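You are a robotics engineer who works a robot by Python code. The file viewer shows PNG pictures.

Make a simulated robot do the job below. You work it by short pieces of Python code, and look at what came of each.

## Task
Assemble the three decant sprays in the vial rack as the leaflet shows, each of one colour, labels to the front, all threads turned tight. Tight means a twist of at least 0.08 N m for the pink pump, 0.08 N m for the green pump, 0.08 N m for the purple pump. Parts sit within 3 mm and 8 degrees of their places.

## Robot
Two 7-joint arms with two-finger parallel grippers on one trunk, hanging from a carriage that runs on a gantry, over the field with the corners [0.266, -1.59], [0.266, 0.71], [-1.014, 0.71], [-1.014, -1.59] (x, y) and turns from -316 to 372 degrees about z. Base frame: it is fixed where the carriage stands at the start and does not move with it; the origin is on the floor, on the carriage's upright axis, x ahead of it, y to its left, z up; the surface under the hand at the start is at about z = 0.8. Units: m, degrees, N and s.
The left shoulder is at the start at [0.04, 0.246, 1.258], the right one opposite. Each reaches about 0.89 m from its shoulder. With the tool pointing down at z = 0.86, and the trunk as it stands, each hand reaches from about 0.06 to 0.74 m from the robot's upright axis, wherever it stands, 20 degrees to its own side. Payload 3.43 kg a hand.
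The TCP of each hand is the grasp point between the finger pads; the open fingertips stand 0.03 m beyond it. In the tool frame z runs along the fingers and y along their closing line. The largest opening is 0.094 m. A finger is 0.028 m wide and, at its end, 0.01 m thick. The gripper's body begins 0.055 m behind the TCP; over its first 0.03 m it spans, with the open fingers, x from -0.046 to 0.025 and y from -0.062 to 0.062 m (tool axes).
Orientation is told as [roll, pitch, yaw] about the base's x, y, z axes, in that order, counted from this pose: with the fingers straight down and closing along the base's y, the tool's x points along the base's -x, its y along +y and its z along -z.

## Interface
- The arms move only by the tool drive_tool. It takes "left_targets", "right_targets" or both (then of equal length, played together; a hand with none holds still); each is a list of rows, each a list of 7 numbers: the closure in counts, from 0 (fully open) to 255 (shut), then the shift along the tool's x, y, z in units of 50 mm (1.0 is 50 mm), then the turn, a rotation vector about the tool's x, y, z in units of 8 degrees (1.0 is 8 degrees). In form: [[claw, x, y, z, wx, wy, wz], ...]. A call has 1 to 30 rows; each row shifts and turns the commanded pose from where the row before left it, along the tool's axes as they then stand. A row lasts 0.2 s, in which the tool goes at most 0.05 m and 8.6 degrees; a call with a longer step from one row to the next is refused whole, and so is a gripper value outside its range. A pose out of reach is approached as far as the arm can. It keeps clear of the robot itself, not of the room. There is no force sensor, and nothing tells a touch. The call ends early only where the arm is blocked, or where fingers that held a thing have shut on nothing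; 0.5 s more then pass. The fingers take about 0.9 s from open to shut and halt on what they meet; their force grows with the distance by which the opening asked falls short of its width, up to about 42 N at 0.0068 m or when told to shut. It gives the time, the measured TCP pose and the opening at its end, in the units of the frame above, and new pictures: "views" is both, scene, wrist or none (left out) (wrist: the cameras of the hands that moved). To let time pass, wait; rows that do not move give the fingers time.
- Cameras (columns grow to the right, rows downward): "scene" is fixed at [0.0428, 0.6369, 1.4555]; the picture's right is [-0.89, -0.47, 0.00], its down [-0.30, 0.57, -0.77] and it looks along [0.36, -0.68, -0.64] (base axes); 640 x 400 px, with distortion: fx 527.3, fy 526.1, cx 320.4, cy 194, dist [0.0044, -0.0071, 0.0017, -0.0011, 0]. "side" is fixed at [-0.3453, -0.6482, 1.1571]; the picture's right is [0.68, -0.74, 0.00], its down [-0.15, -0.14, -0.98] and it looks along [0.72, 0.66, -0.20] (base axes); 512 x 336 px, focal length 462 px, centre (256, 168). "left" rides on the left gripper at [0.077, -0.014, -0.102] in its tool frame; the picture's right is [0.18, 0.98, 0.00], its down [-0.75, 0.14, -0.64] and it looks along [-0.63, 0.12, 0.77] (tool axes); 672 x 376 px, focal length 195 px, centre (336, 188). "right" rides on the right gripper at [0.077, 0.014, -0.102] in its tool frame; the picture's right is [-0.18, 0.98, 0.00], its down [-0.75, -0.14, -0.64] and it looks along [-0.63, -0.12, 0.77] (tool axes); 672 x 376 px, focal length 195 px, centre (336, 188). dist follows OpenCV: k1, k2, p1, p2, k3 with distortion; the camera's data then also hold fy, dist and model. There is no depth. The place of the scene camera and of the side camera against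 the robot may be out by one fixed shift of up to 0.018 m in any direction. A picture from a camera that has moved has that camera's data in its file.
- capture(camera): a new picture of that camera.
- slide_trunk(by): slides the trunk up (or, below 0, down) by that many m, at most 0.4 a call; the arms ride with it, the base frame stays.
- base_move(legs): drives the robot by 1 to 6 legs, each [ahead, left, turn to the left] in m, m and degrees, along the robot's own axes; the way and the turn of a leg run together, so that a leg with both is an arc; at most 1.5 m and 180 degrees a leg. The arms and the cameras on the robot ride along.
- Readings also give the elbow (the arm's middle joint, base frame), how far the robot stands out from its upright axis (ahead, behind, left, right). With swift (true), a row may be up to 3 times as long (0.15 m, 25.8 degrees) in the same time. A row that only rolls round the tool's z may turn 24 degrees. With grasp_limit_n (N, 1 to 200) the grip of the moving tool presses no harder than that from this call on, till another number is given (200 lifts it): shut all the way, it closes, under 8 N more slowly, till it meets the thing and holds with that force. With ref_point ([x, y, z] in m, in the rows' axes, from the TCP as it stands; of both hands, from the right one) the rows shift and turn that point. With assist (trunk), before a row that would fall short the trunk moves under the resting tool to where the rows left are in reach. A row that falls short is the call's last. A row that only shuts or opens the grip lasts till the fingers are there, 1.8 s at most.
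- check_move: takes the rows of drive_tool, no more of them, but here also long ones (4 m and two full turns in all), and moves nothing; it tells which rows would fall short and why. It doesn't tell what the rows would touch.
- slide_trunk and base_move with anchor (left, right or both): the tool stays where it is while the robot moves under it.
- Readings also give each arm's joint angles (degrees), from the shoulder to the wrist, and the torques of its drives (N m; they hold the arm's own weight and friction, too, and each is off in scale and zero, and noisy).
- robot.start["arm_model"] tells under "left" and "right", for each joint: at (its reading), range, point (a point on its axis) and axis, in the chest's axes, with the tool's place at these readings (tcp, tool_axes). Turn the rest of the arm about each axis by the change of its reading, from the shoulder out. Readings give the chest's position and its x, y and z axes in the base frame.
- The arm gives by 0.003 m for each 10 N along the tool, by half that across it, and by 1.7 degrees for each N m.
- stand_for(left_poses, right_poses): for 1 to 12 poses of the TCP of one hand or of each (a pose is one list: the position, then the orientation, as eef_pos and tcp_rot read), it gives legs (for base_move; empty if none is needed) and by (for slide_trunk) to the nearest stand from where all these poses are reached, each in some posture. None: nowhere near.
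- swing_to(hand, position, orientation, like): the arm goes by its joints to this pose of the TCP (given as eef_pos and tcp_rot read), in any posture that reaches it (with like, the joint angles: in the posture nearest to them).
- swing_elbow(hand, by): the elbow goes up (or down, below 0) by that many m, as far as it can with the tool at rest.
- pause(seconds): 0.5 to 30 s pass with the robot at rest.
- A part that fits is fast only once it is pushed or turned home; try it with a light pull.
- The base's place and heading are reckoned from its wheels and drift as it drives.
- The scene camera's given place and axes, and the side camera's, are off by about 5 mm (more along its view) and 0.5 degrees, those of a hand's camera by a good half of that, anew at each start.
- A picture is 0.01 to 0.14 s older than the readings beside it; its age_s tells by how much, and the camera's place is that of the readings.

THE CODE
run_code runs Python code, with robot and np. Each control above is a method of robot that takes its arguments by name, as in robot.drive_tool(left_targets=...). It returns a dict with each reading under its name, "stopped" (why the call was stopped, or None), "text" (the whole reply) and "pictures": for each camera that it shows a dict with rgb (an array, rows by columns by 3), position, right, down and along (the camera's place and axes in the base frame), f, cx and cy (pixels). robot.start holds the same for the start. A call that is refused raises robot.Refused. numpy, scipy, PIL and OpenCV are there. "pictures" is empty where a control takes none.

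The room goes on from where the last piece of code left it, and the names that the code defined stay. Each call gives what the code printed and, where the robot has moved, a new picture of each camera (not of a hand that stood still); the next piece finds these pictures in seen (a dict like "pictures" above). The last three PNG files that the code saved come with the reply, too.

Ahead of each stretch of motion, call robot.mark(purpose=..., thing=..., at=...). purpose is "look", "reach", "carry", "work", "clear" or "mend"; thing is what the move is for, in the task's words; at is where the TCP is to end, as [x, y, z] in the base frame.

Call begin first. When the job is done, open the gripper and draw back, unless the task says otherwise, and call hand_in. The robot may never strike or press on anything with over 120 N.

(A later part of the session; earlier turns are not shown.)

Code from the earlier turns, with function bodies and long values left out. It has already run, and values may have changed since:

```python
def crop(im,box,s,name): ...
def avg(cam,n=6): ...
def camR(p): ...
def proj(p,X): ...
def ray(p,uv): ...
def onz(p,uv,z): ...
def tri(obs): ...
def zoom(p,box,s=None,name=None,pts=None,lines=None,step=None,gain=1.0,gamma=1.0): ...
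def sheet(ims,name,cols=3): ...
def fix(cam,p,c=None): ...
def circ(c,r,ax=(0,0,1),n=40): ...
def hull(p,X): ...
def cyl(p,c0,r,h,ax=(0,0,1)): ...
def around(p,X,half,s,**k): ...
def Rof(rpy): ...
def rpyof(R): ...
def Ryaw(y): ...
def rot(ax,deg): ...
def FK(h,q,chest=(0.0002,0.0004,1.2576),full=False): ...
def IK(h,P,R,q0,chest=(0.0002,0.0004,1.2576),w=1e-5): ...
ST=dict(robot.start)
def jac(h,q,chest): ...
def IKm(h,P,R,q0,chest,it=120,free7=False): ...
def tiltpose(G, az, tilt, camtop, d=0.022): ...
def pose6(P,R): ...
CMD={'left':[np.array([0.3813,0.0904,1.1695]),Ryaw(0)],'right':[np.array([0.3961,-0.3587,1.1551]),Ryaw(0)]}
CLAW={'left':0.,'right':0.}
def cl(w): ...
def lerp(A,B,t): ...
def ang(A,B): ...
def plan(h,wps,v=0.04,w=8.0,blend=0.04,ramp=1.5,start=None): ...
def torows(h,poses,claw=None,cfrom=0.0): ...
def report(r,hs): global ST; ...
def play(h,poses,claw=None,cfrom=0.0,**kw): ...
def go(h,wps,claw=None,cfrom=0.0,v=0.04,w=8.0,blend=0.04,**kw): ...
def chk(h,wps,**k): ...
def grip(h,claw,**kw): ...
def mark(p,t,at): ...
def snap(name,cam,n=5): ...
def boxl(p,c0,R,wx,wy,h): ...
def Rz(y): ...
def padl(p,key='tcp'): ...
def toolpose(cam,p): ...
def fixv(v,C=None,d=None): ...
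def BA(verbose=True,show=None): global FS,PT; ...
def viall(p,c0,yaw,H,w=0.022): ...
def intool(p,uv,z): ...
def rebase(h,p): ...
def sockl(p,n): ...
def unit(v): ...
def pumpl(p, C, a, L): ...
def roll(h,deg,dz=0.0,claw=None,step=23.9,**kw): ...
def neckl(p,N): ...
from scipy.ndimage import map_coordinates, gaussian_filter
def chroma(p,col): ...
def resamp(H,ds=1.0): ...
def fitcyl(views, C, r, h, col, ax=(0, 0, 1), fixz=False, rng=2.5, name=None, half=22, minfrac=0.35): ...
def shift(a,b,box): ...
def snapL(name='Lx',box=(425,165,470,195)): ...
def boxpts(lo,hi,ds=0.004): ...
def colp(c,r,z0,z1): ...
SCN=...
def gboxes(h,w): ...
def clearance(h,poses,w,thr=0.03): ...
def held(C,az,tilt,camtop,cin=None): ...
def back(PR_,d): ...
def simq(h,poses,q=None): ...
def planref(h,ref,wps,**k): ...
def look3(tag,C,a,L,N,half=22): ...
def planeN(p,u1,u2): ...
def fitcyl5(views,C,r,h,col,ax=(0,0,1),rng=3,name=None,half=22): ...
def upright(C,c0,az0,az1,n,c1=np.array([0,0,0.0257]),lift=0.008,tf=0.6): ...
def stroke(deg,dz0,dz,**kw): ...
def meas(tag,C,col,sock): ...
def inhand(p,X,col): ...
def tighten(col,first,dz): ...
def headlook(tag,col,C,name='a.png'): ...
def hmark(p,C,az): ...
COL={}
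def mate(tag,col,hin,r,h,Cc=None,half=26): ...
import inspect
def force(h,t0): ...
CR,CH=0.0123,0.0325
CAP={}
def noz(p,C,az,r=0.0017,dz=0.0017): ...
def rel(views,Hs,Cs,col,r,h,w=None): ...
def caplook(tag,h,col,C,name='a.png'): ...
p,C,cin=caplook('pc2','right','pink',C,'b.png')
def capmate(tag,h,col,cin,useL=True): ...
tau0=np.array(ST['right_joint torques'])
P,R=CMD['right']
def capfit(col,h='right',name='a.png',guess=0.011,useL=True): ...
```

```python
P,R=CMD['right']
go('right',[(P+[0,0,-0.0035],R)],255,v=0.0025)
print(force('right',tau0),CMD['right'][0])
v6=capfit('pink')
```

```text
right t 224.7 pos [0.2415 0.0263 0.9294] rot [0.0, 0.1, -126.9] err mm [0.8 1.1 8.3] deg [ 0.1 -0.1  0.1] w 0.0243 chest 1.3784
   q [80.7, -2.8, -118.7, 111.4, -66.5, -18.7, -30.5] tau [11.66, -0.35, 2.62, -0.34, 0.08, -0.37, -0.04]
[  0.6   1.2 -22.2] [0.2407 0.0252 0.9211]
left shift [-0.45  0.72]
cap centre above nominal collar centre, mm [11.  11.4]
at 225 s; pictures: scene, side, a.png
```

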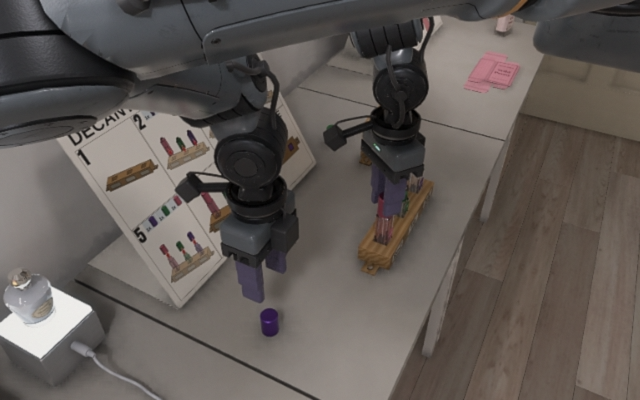

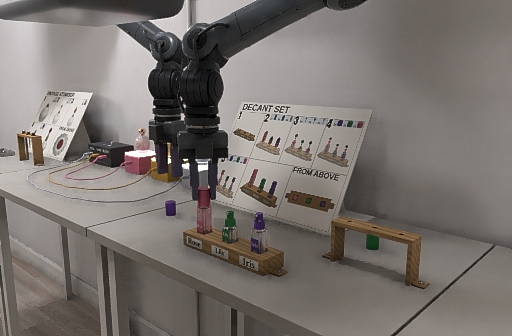

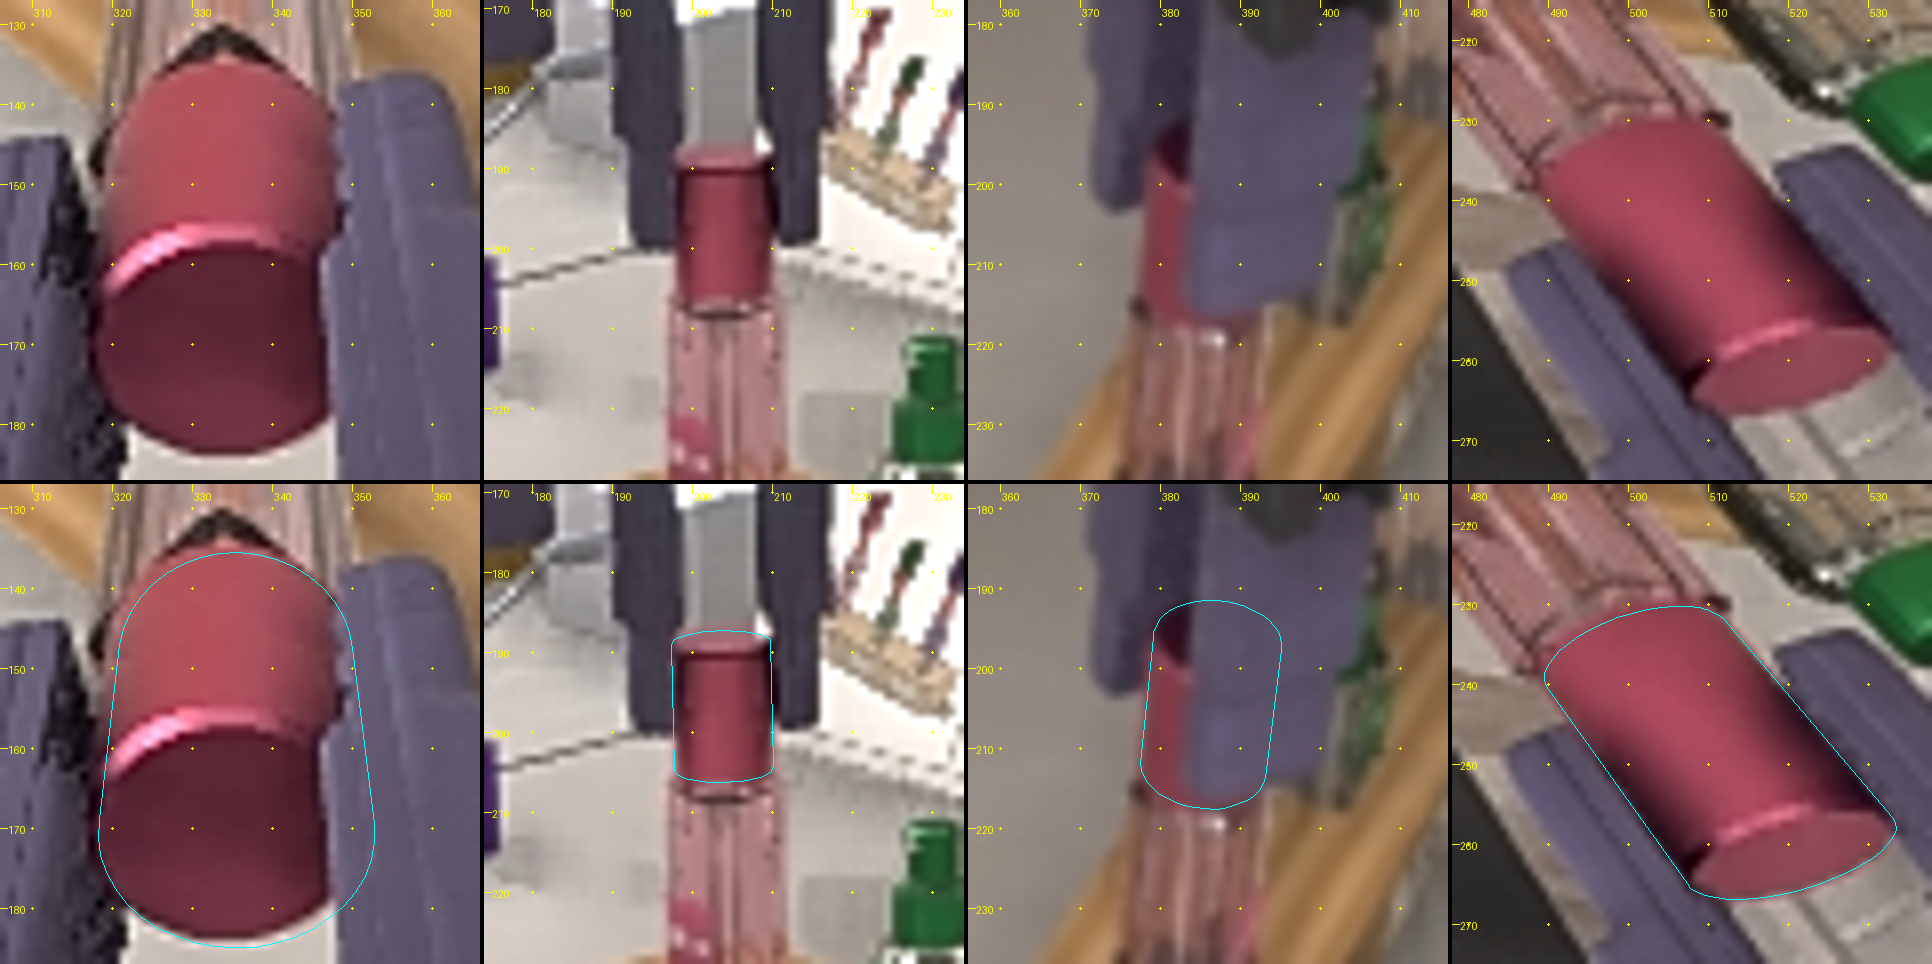

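```python
P,R=CMD['right']
mark('work','pink cap',[P[0],P[1],0.9325])
go('right',[([P[0],P[1],0.9325],R)],255,v=0.005)
p=snap('pc7','right',8);l=snapL();s=snap('sdx','side')
print(p['tcp'][0],force('right',tau0))
X=COL['pink']+[0,0,-0.002]
sheet([around(q,X,30,10,gain=1.6) for q in (v6[3],v6[1],v6[0],l,s,p)],'b.png',3)
```

```text
right t 225.7 pos [0.2403 0.0263 0.9336] rot [0.0, -0.1, -126.9] err mm [-0.4  1.1  1.1] deg [-0.1  0.1  0.1] w 0.0243 chest 1.3783
   q [81.1, -2.8, -118.3, 112.0, -67.0, -18.4, -30.0] tau [16.29, -1.28, 8.41, 2.08, -0.14, 0.1, 0.04]
left shift [-0.54  0.29]
[0.2407 0.0261 0.9329] [-0.1 -0.1  2.3]
at 226 s; pictures: scene, right, side, b.png
```

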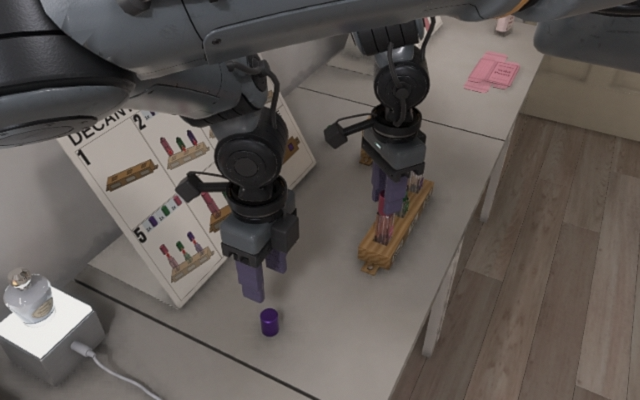

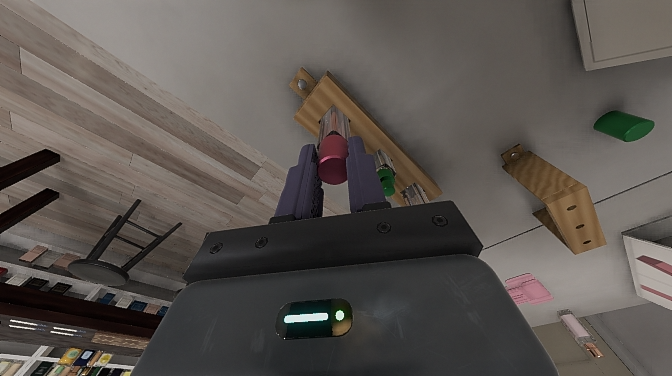

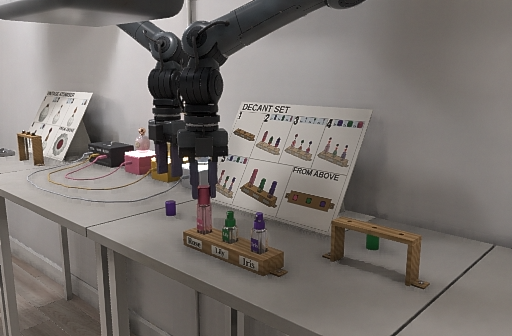

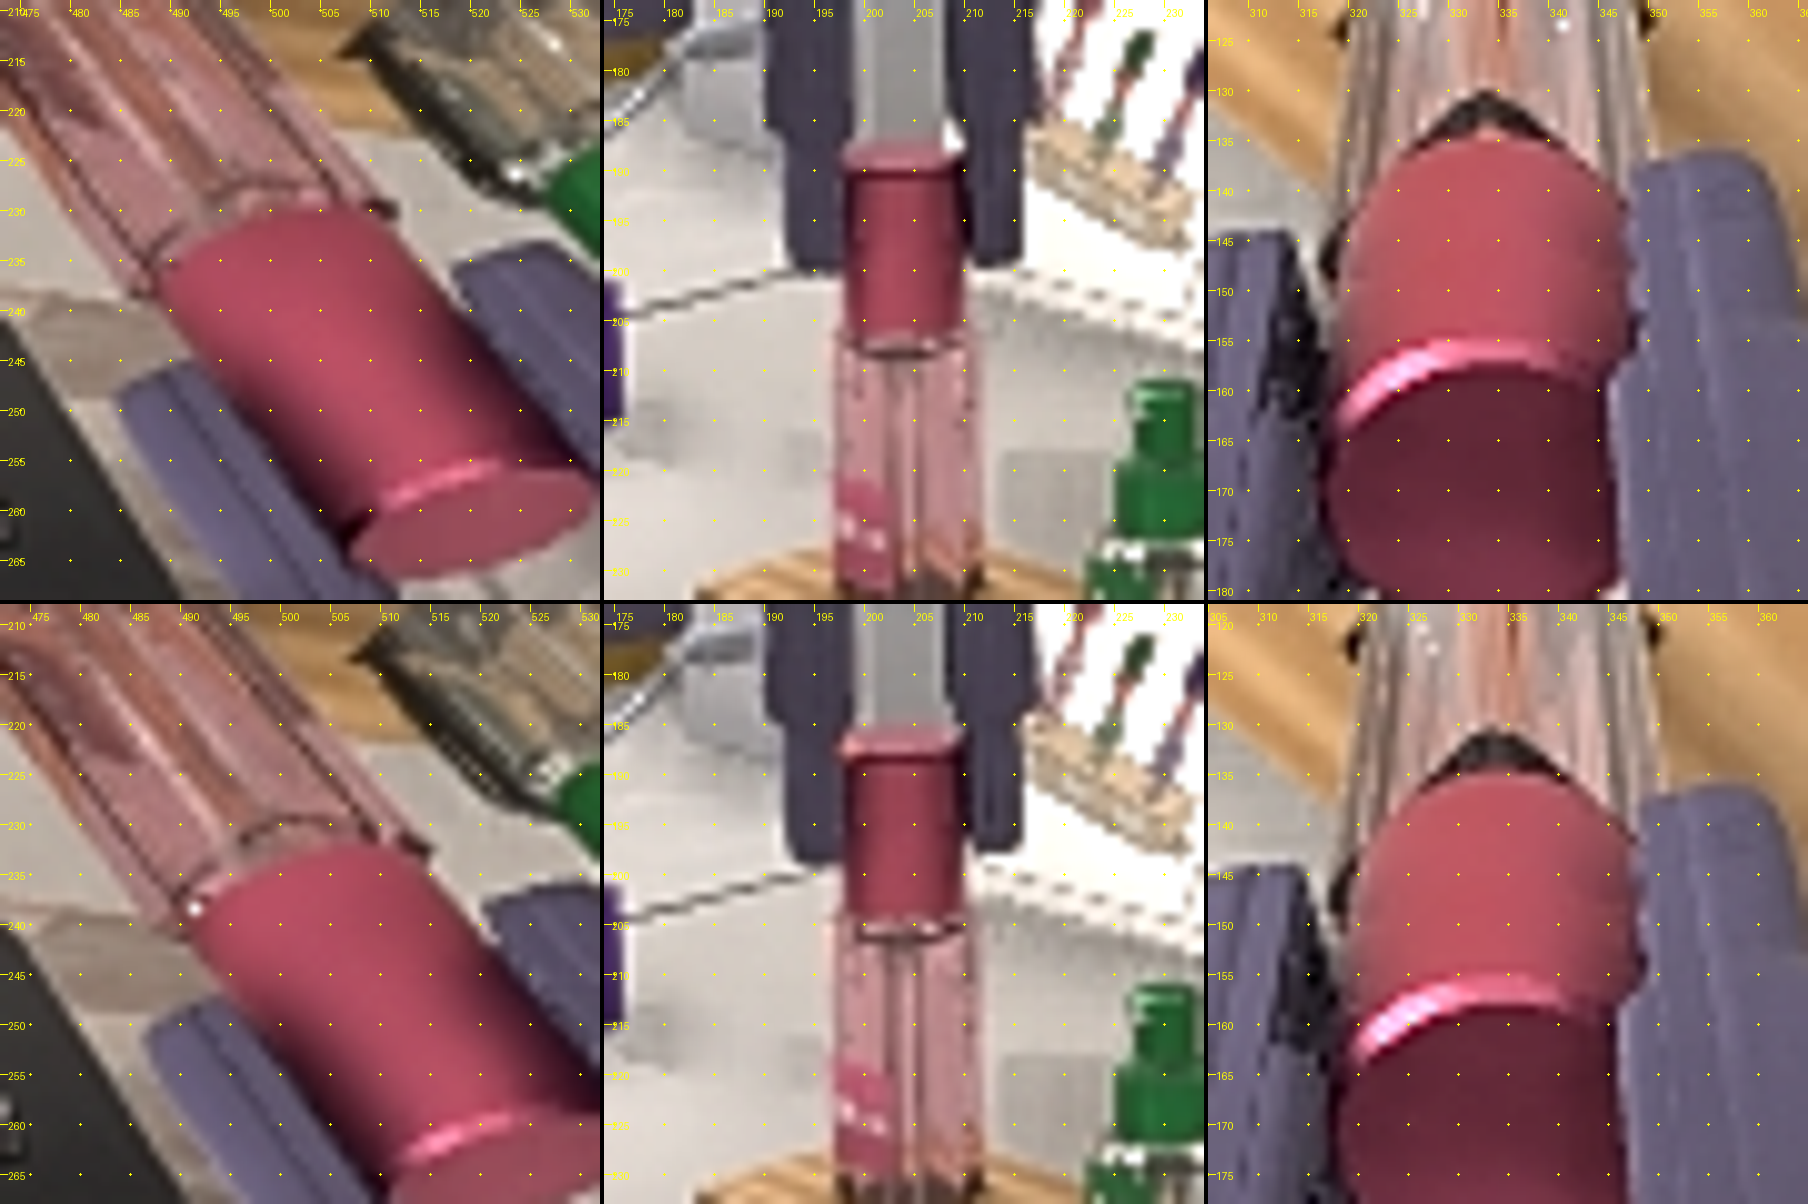

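```python
P,R=CMD['right']
mark('work','pink cap',[P[0],P[1],0.9283])
go('right',[([P[0],P[1],0.9283],R)],255,v=0.004)
P,R=CMD['right']
mark('clear','pink cap',[P[0],P[1],0.975])
grip('right',cl(0.042))
th=np.linspace(0,2*np.pi,20)
def capcloud(C): return np.array([[C[0]+CR*np.cos(t),C[1]+CR*np.sin(t),C[2]+z] for t in th for z in np.linspace(-CH/2,CH/2,8)])
SCN['pinkc']=capcloud(COL['pink']+[0,0,0.011]);SCN['greencap']=capcloud(CAP['green'])
R1=Ryaw(205);G=np.r_[CAP['green'][:2]+[-0.0005,0],0.8455]
wp=[([P[0],P[1],0.985],R),([G[0]-0.004,G[1],0.95],R1),(G+[0,0,0.025],R1),(G,R1)]
ps=plan('right',wp,blend=0.028,ramp=2.5);clearance('right',ps,0.042,0.045);q=simq('right',ps)
clearance('right',plan('right',wp,blend=0.028,v=0.005),0.042,0.045)
v7=capfit('pink')
```

```text
right t 226.7 pos [0.2411 0.0245 0.929 ] rot [0.0, -0.1, -126.9] err mm [ 0.4 -0.7  0.7] deg [-0.1  0.1  0.1] w 0.0243 chest 1.3784
   q [80.7, -2.8, -118.7, 111.5, -66.6, -18.8, -30.5] tau [15.36, -1.49, 8.04, 2.11, -0.15, 0.21, 0.12]
right t 227.5 pos [0.2399 0.0247 0.9289] rot [0.1, 0.0, -126.9] err mm [-0.8 -0.5  0.6] deg [-0.1 -0.1  0.1] w 0.0419 chest 1.3784
   q [80.7, -2.8, -118.8, 111.7, -66.7, -18.9, -30.3] tau [15.66, -1.09, 8.52, 1.8, -0.07, 0.0, 0.01]
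14 rows; clearance mm {'table': (16.5, 'tip+', 13), 'stand': (32.4, 'bulge', 13), 'pinkv': (10.8, 'tip+', 0), 'greencap': (8.6, 'tip+', 12), 'leaf': (35.0, 'cam', 11), 'pinkh': (11.8, 'tip+', 0), 'pinkc': (8.6, 'tip+', 0)}
q [  74.   34. -117.   84.  -53.   -9.  -65.] margins [18, 18, 20, 23, 24, 24, 24, 24, 25, 24, 26, 27, 29, 30]
97 rows; clearance mm {'table': (16.5, 'tip+', 96), 'stand': (32.4, 'bulge', 96), 'pinkv': (9.4, 'tip+', 0), 'greenv': (43.2, 'tip+', 0), 'greencap': (8.6, 'tip+', 93), 'leaf': (35.0, 'cam', 89), 'pinkh': (11.8, 'tip+', 0), 'greenh': (41.3, 'tip+', 0), 'pinkc': (7.9, 'fing+', 0)}
left shift [-0.36  0.34]
cap centre above nominal collar centre, mm [11.4 11.6]
at 228 s; pictures: scene, right, side, a.png
```

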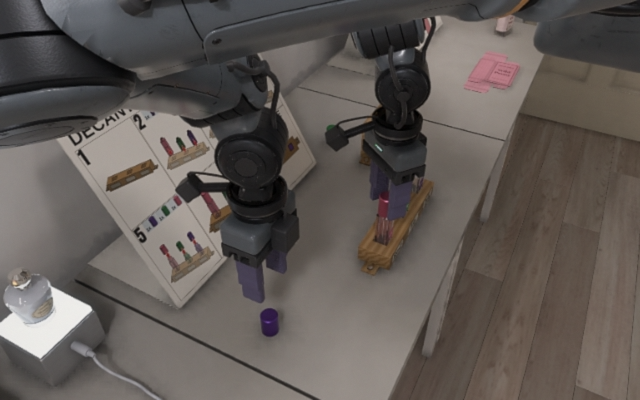

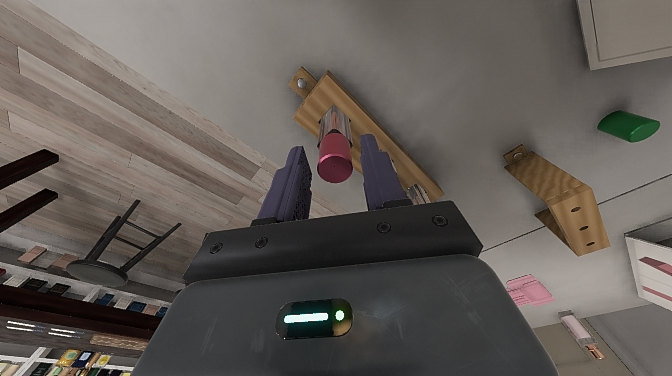

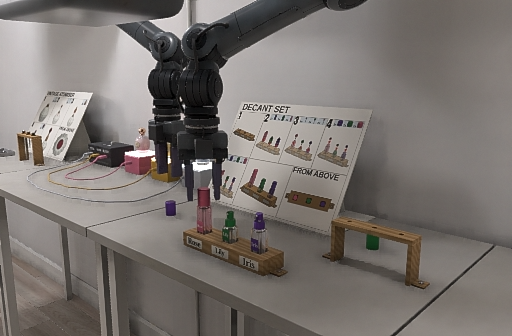

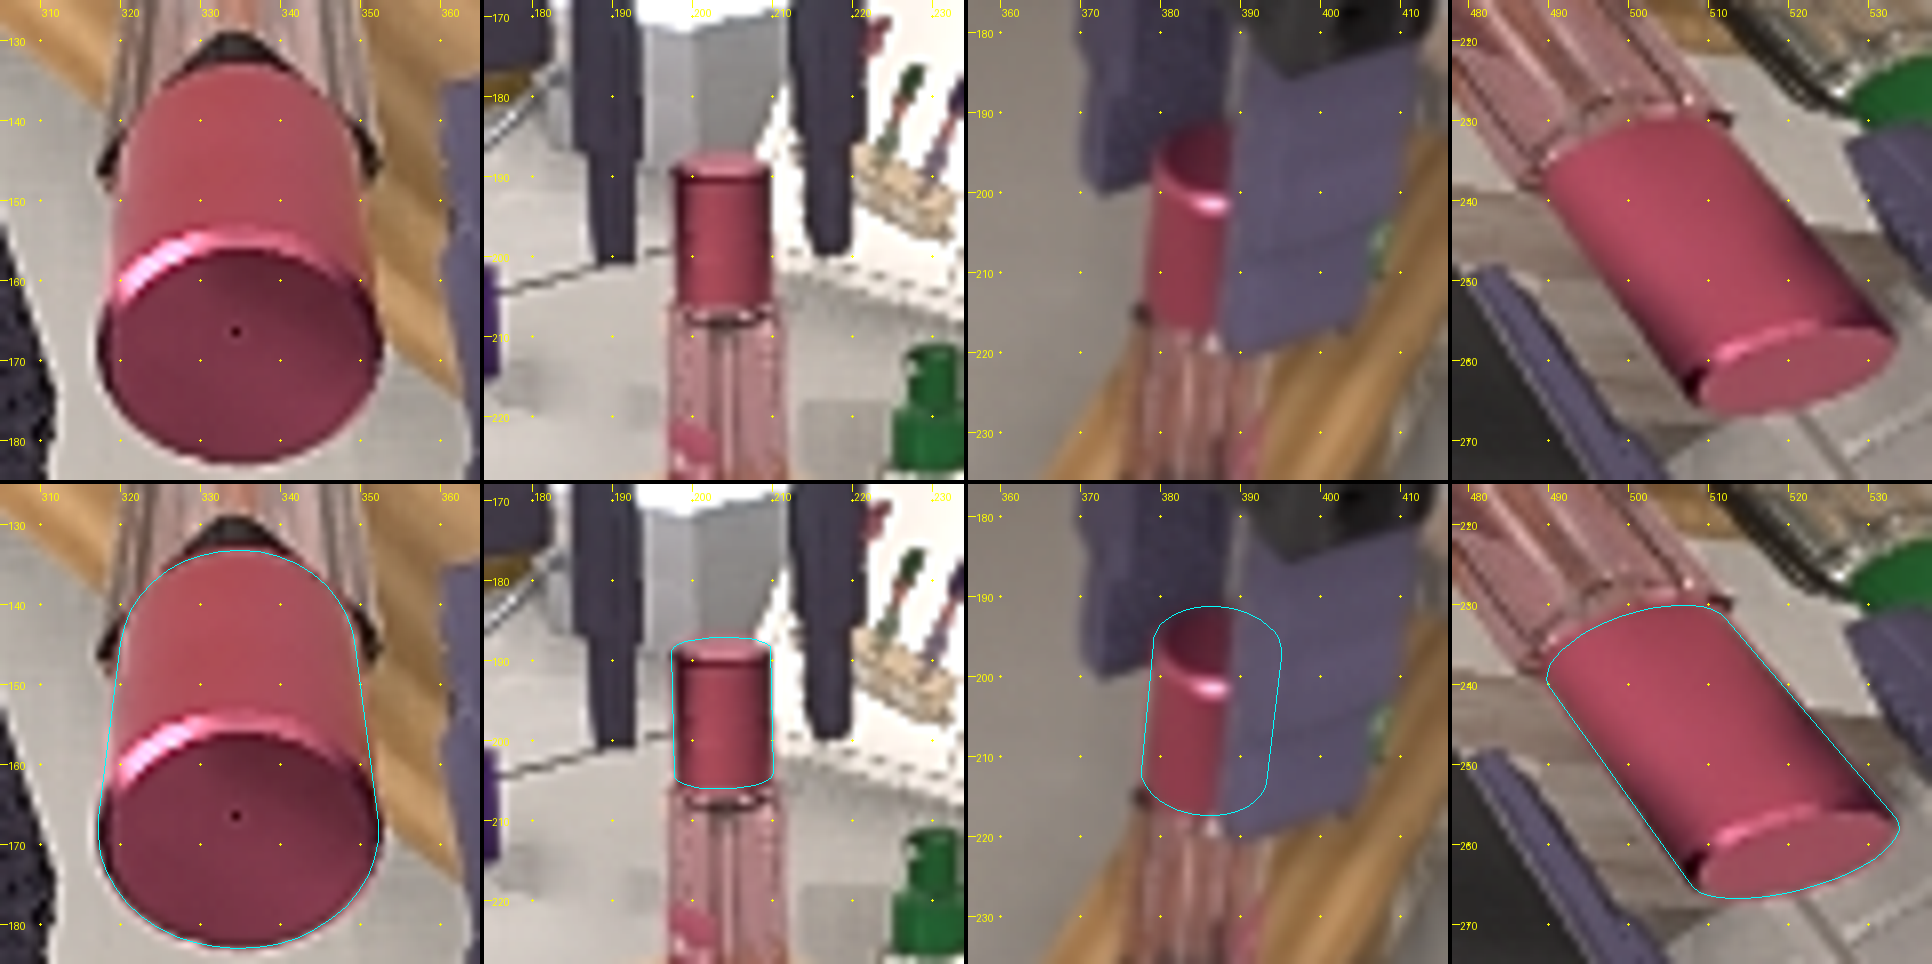

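```python
mark('reach','green cap',G)
play('right',ps,cl(0.042))
p,C,cin=caplook('gc1','right','green',CAP['green'])
```

```text
right t 230.9 pos [ 0.4624 -0.2326  0.8469] rot [0.2, 0.2, -154.8] err mm [1.7 0.4 1.4] deg [-0.1 -0.3  0.2] w 0.0419 chest 1.377
   q [78.5, 32.0, -123.8, 84.8, -49.5, -6.6, -61.7] tau [21.04, 1.62, 7.38, 0.39, 0.08, -0.14, 0.08]
tcp [ 0.462  -0.2326  0.8462] cap [ 0.4627 -0.2324  0.8153] in tool [0.0006 0.     0.0309]
at 231 s; pictures: scene, right, side, a.png
```

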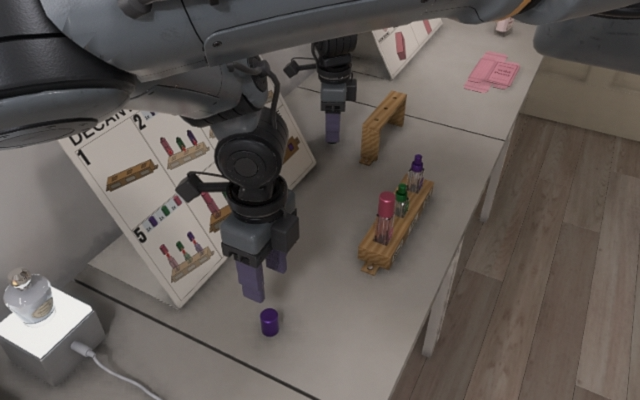

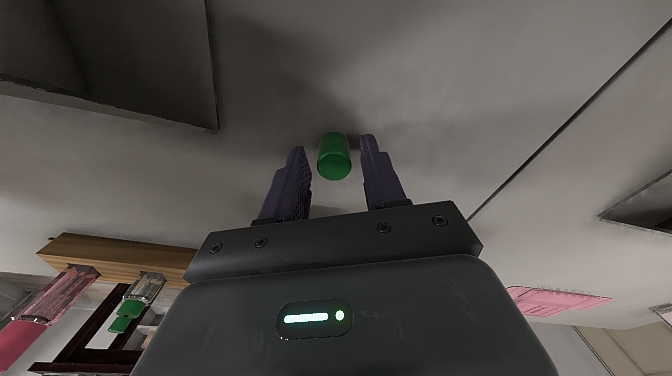

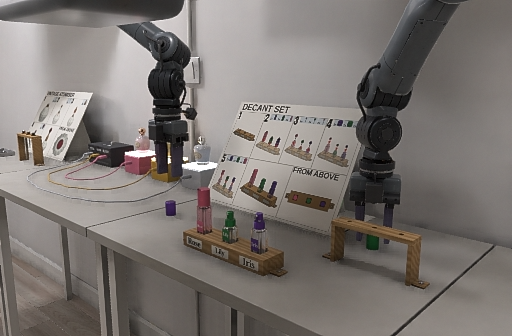

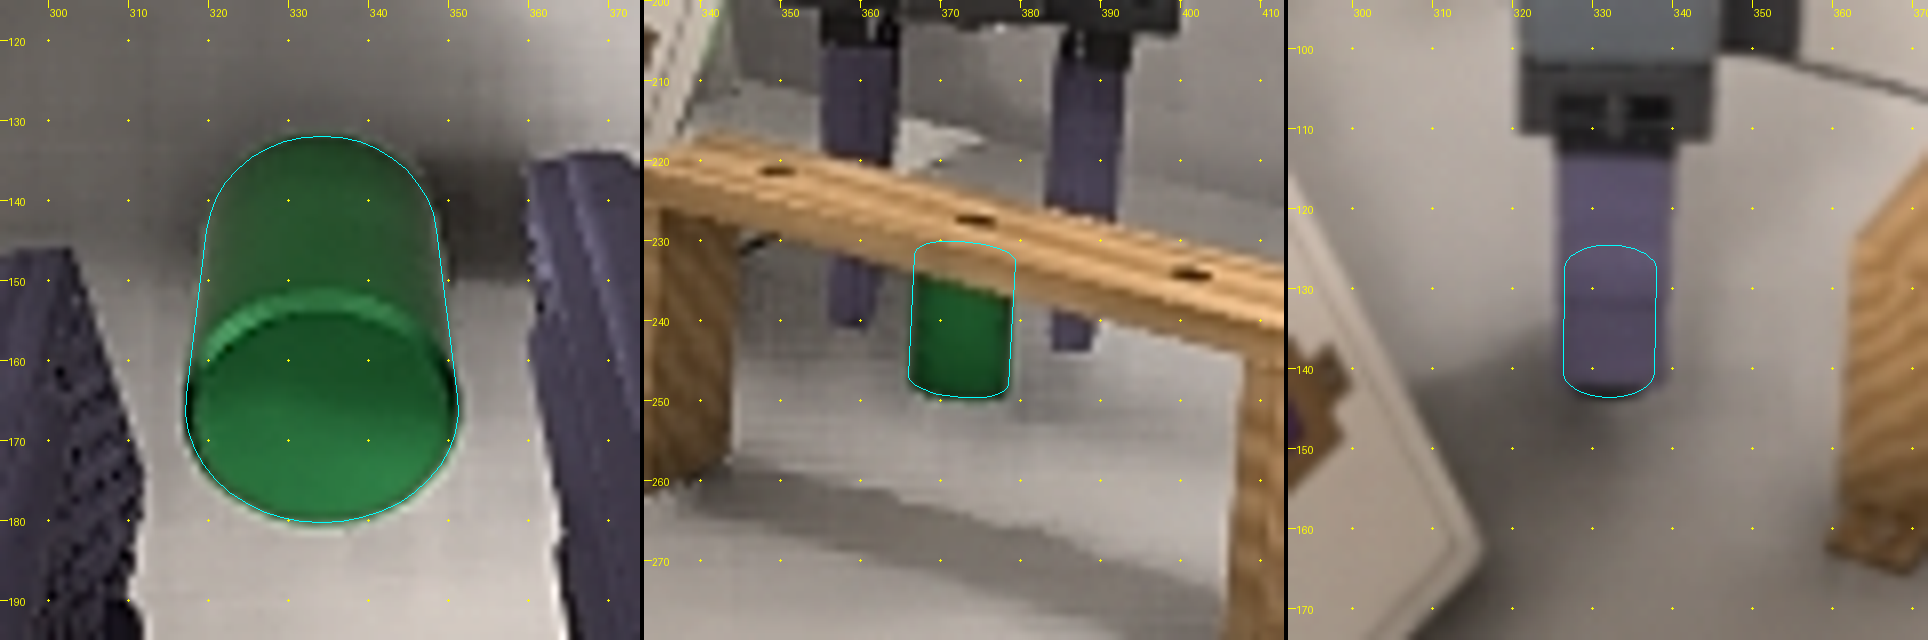

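```python
grip('right',255,grasp_limit_n=30)
assert 0.021<ST['right_gripper_width']<0.026
p,C,cin=caplook('gc2','right','green',C,'b.png');SCN.pop('greencap',None)
cin[1]=0
P0,R0=CMD['right'];R2=Ryaw(236);T=COL['green']+[-0.0005,0,0.0208+0.006+CH/2]-R2@cin
ps=plan('right',[([P0[0]-0.003,P0[1],0.95],R0),([T[0],T[1],T[2]+0.035],R2),(T,R2)],blend=0.028,ramp=2.5);clearance('right',ps,0.025,0.04);print(T)
mark('carry','green cap',T-[0,0,0.032])
play('right',ps,255)
vs,x=capmate('gc3','right','green',cin)
```

```text
right t 232.3 pos [ 0.4619 -0.2328  0.8465] rot [0.2, 0.2, -154.8] err mm [1.2 0.2 1. ] deg [-0.1 -0.3  0.2] w 0.0244 chest 1.377
   q [78.5, 32.0, -123.8, 84.8, -49.4, -6.6, -61.7] tau [21.03, 1.35, 7.47, 0.04, 0.02, -0.06, 0.04]
tcp [ 0.4615 -0.2328  0.8458] cap [ 0.4624 -0.2327  0.8153] in tool [0.0007 0.0002 0.0306]
13 rows; clearance mm {'table': (27.6, 'tip+', 0), 'greenv': (30.8, 'tip+', 12), 'leaf': (35.0, 'cam', 0), 'greenh': (22.8, 'tip+', 12), 'pinkc': (39.4, 'fing-', 12)}
[ 0.2403 -0.0497  0.9388]
right t 235.3 pos [ 0.2409 -0.0495  0.9405] rot [-0.1, 0.0, -123.8] err mm [0.6 0.2 1.7] deg [0.1 0.1 0.2] w 0.0244 chest 1.3766
   q [81.6, 10.3, -119.5, 122.6, -67.6, -23.2, -36.3] tau [16.54, 0.25, 7.55, 2.9, 0.07, -0.17, 0.03]
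left shift [-0.18  0.39]
[ -1.4  -0.5 -44.1] [ 0.2403 -0.0499  0.8651]
[  3.5   3.6 -44.1] [ 0.2418 -0.0483  0.8651]
[  1.1  -2.6 -44.1] [ 0.2413 -0.0491  0.8651]
[ -2.2  -4.5 -44.1] [ 0.2411 -0.0495  0.8651]
collar - cap mm [ -0.2   0.1 -41.8] res px [ 0.41 -0.16 -0.13 -0.32  0.31  0.06 -0.26  0.13]
at 235 s; pictures: scene, right, side, b.png, a.png
```

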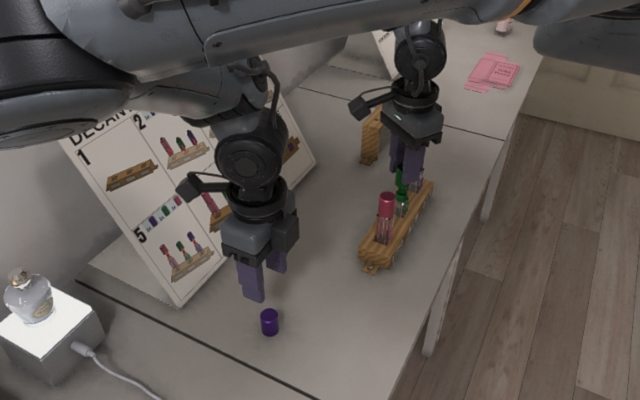

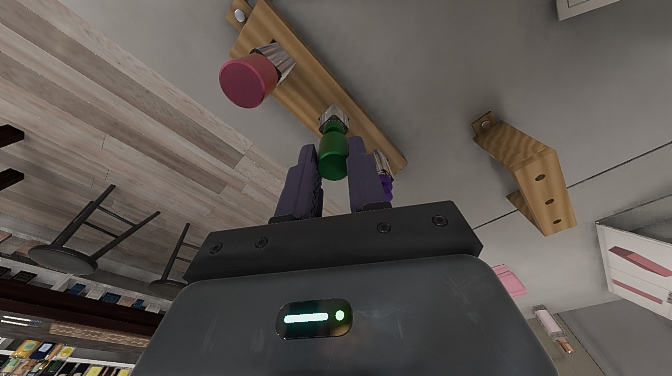

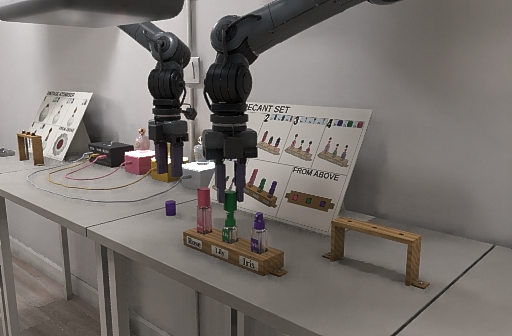

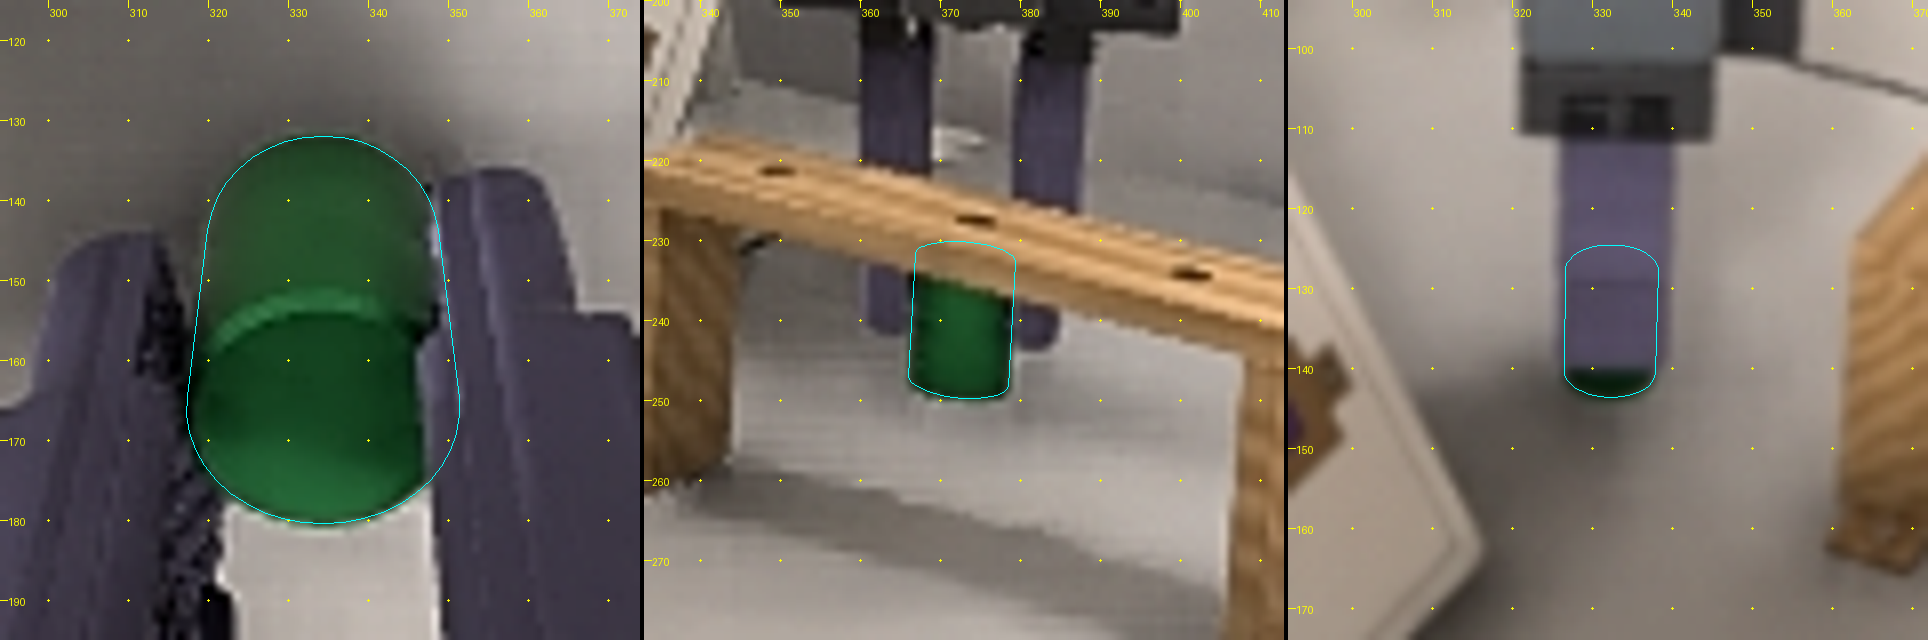

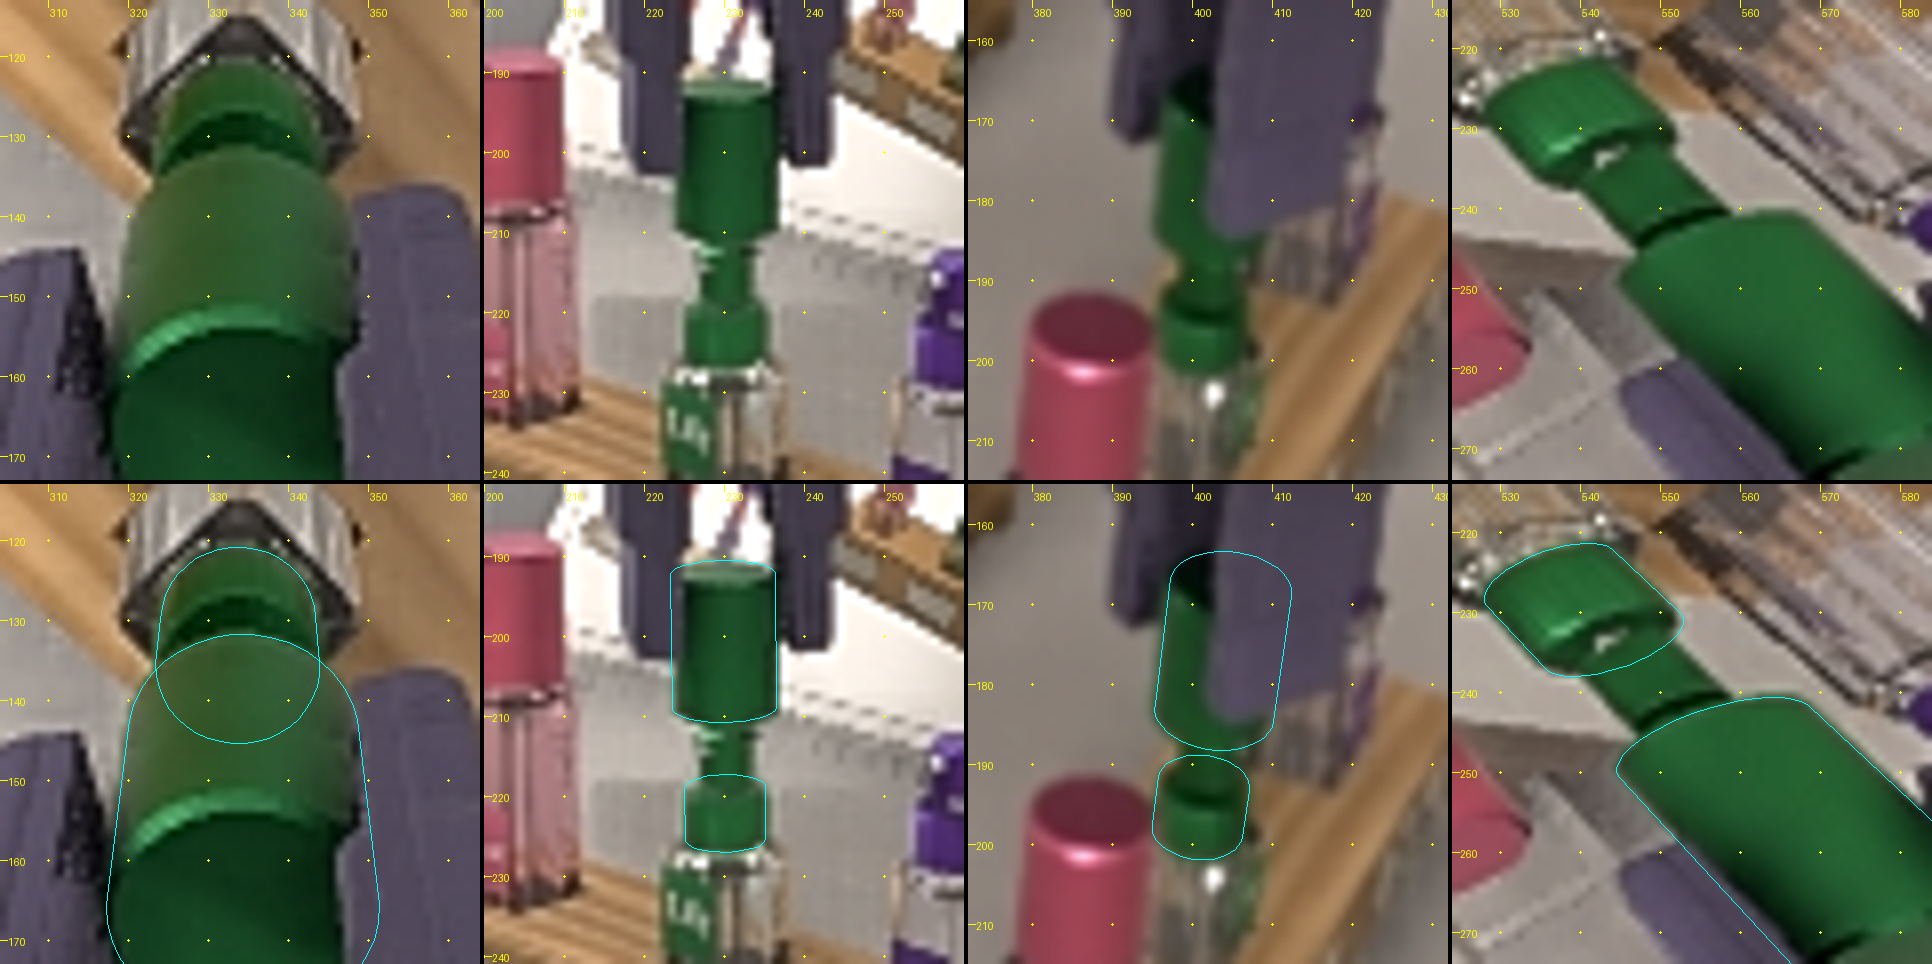

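```python
tau0=np.array(ST['right_joint torques'])
P,R=CMD['right'];Pc0=P.copy()
mark('work','green cap',P+[0,0,-0.031])
go('right',[(P+[0,0,-0.0235],R)],255,v=0.005,grasp_limit_n=200)
F=force('right',tau0);print(F)
if F[2]>-7:
    go('right',[(P+[0,0,-0.038],R)],255,v=0.003)
    print(force('right',tau0),CMD['right'][0])
    v6=capfit('green')
else: vs,x=capmate('gc4','right','green',cin)
```

```text
right t 236.8 pos [ 0.2415 -0.0503  0.9158] rot [-0.1, -0.1, -123.9] err mm [ 1.2 -0.6  0.5] deg [-0.   0.1  0.1] w 0.0245 chest 1.3766
   q [79.1, 10.2, -121.3, 119.4, -65.4, -25.2, -39.4] tau [15.86, -0.74, 7.44, 2.95, 0.06, -0.18, 0.03]
[-0.9  1.3 -1.8]
right t 238.1 pos [ 0.2403 -0.0494  0.9068] rot [0.1, -0.1, -123.8] err mm [-0.   0.3  6. ] deg [-0.1 -0.   0.2] w 0.0245 chest 1.3772
   q [78.4, 9.6, -122.7, 118.2, -63.9, -25.9, -40.3] tau [12.4, -0.96, 4.18, 0.63, 0.52, -0.32, 0.02]
[ -0.8   3.5 -19.8] [ 0.2403 -0.0497  0.9008]
left shift [-0.78  0.59]
cap centre above nominal collar centre, mm [10.4 10.4]
at 238 s; pictures: scene, right, side, a.png
```

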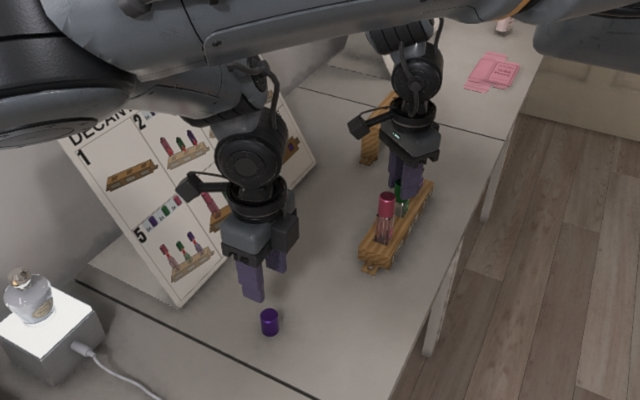

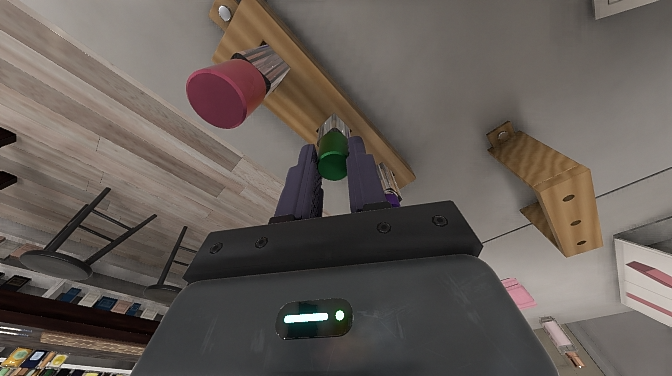

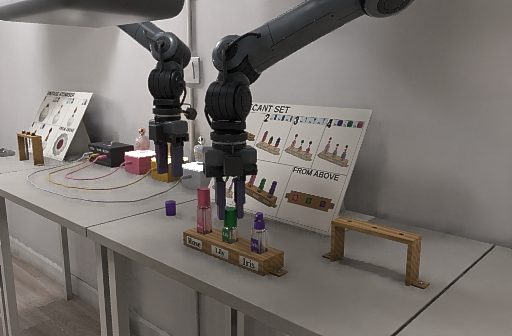

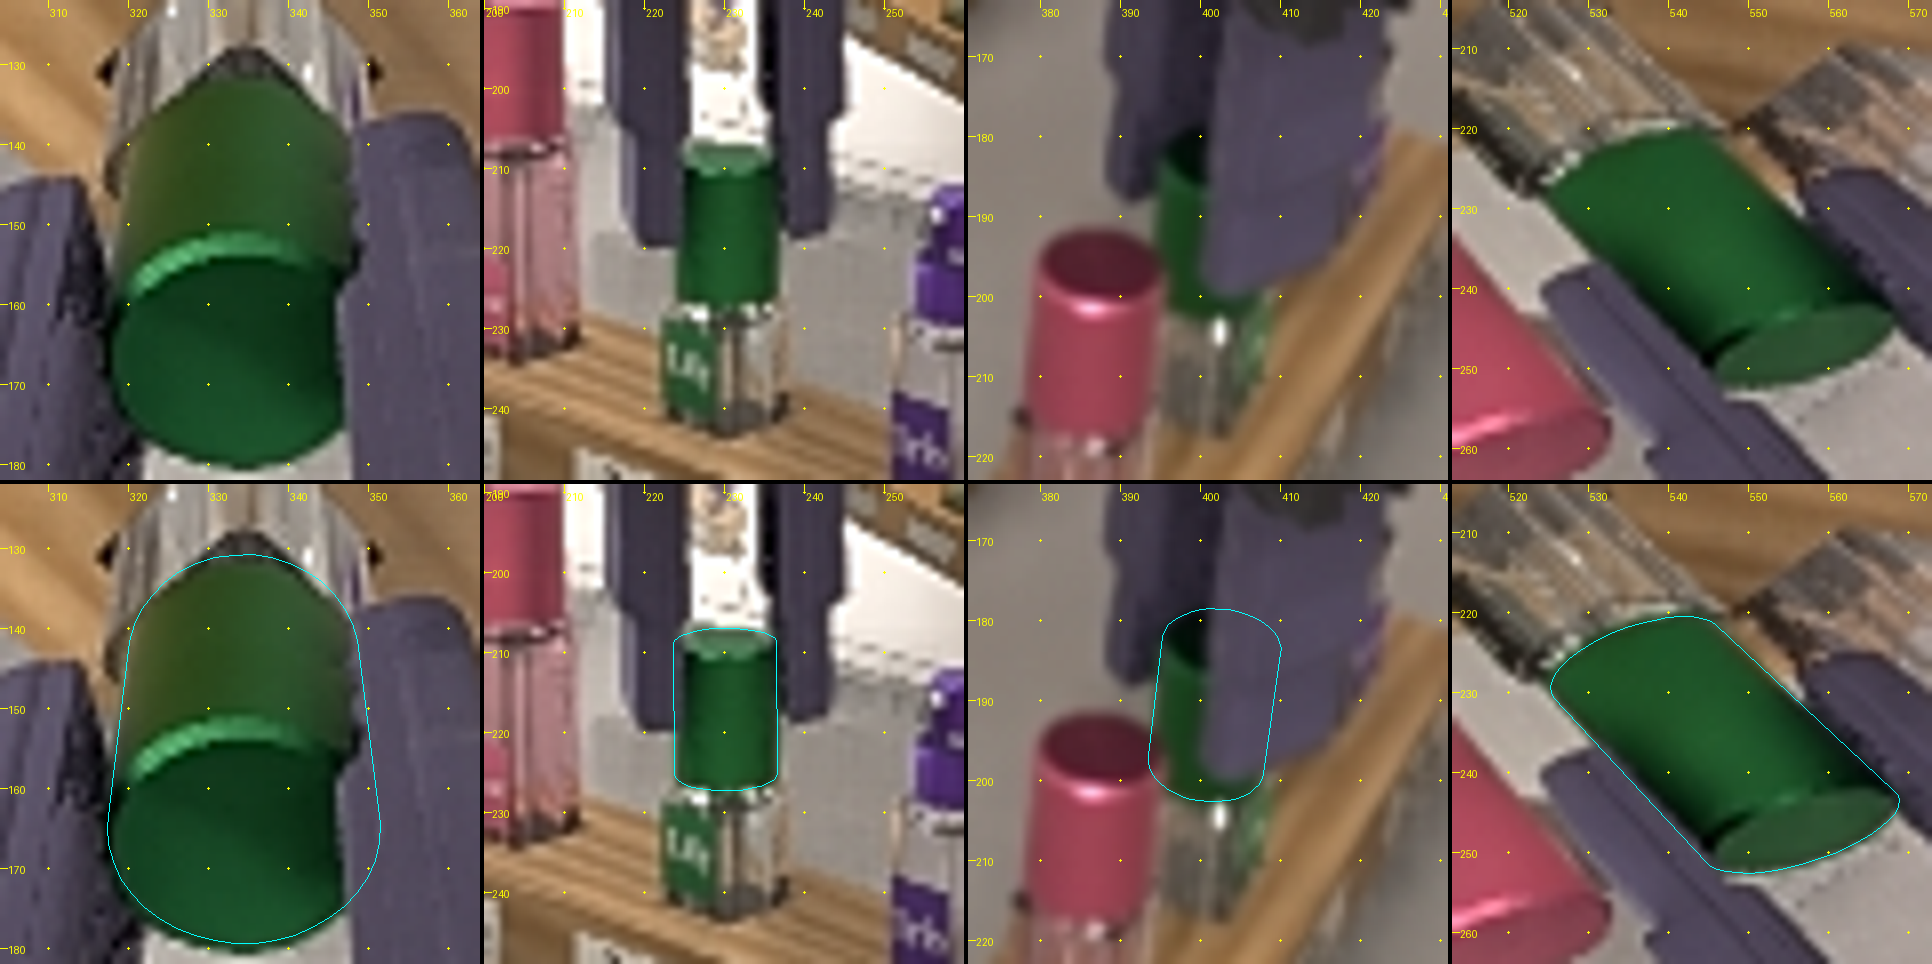

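```python
P,R=CMD['right']
mark('work','green cap',[P[0],P[1],0.9108])
go('right',[([P[0],P[1],0.9108],R)],255,v=0.005)
p=snap('gc7','right',8);l=snapL();s=snap('sdx','side')
print(p['tcp'][0],force('right',tau0))
X=COL['green']+[0,0,-0.002]
sheet([around(q,X,30,10,gain=1.6) for q in (v6[3],v6[1],v6[0],l,s,p)],'b.png',3)
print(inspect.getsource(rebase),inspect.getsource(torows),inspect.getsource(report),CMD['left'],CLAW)
print(ST['text'])
```

```text
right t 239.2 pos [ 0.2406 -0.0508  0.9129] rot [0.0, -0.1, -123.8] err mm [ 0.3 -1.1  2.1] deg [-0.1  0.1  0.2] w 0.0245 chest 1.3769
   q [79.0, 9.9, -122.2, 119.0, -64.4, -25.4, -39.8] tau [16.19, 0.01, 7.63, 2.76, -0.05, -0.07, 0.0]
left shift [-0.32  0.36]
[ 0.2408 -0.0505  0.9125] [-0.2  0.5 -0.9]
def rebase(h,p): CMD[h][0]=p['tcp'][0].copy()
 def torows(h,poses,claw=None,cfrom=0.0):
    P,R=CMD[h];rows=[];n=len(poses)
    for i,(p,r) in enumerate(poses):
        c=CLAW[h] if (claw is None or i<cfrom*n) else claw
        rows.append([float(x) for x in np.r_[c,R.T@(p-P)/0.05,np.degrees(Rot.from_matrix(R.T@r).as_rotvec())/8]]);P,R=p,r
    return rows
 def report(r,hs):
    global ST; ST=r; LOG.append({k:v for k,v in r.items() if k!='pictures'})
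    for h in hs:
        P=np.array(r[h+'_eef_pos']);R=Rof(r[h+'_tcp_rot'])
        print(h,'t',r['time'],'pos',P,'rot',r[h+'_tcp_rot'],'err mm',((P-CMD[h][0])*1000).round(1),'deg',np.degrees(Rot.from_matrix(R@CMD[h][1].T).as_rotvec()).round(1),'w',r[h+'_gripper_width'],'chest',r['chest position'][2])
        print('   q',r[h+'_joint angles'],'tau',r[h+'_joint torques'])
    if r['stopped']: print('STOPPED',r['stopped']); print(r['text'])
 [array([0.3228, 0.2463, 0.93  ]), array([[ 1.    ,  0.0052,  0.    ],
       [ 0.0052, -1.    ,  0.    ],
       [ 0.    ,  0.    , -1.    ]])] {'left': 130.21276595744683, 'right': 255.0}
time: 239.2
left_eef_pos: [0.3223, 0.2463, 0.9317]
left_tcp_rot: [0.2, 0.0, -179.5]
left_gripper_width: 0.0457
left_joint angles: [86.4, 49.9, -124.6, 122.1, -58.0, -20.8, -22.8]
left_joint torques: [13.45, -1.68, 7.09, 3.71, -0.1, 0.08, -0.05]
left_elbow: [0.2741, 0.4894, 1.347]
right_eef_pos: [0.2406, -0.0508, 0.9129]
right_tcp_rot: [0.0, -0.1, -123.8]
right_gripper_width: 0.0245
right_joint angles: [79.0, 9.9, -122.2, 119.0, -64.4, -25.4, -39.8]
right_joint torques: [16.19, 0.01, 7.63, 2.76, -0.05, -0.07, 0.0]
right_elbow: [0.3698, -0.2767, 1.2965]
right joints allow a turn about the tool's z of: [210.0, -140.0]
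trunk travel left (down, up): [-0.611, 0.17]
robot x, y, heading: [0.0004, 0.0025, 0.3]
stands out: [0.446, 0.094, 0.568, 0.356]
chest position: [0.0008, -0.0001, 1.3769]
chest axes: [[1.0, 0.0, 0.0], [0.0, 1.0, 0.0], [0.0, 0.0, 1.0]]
at 239 s; pictures: scene, right, side, b.png
```

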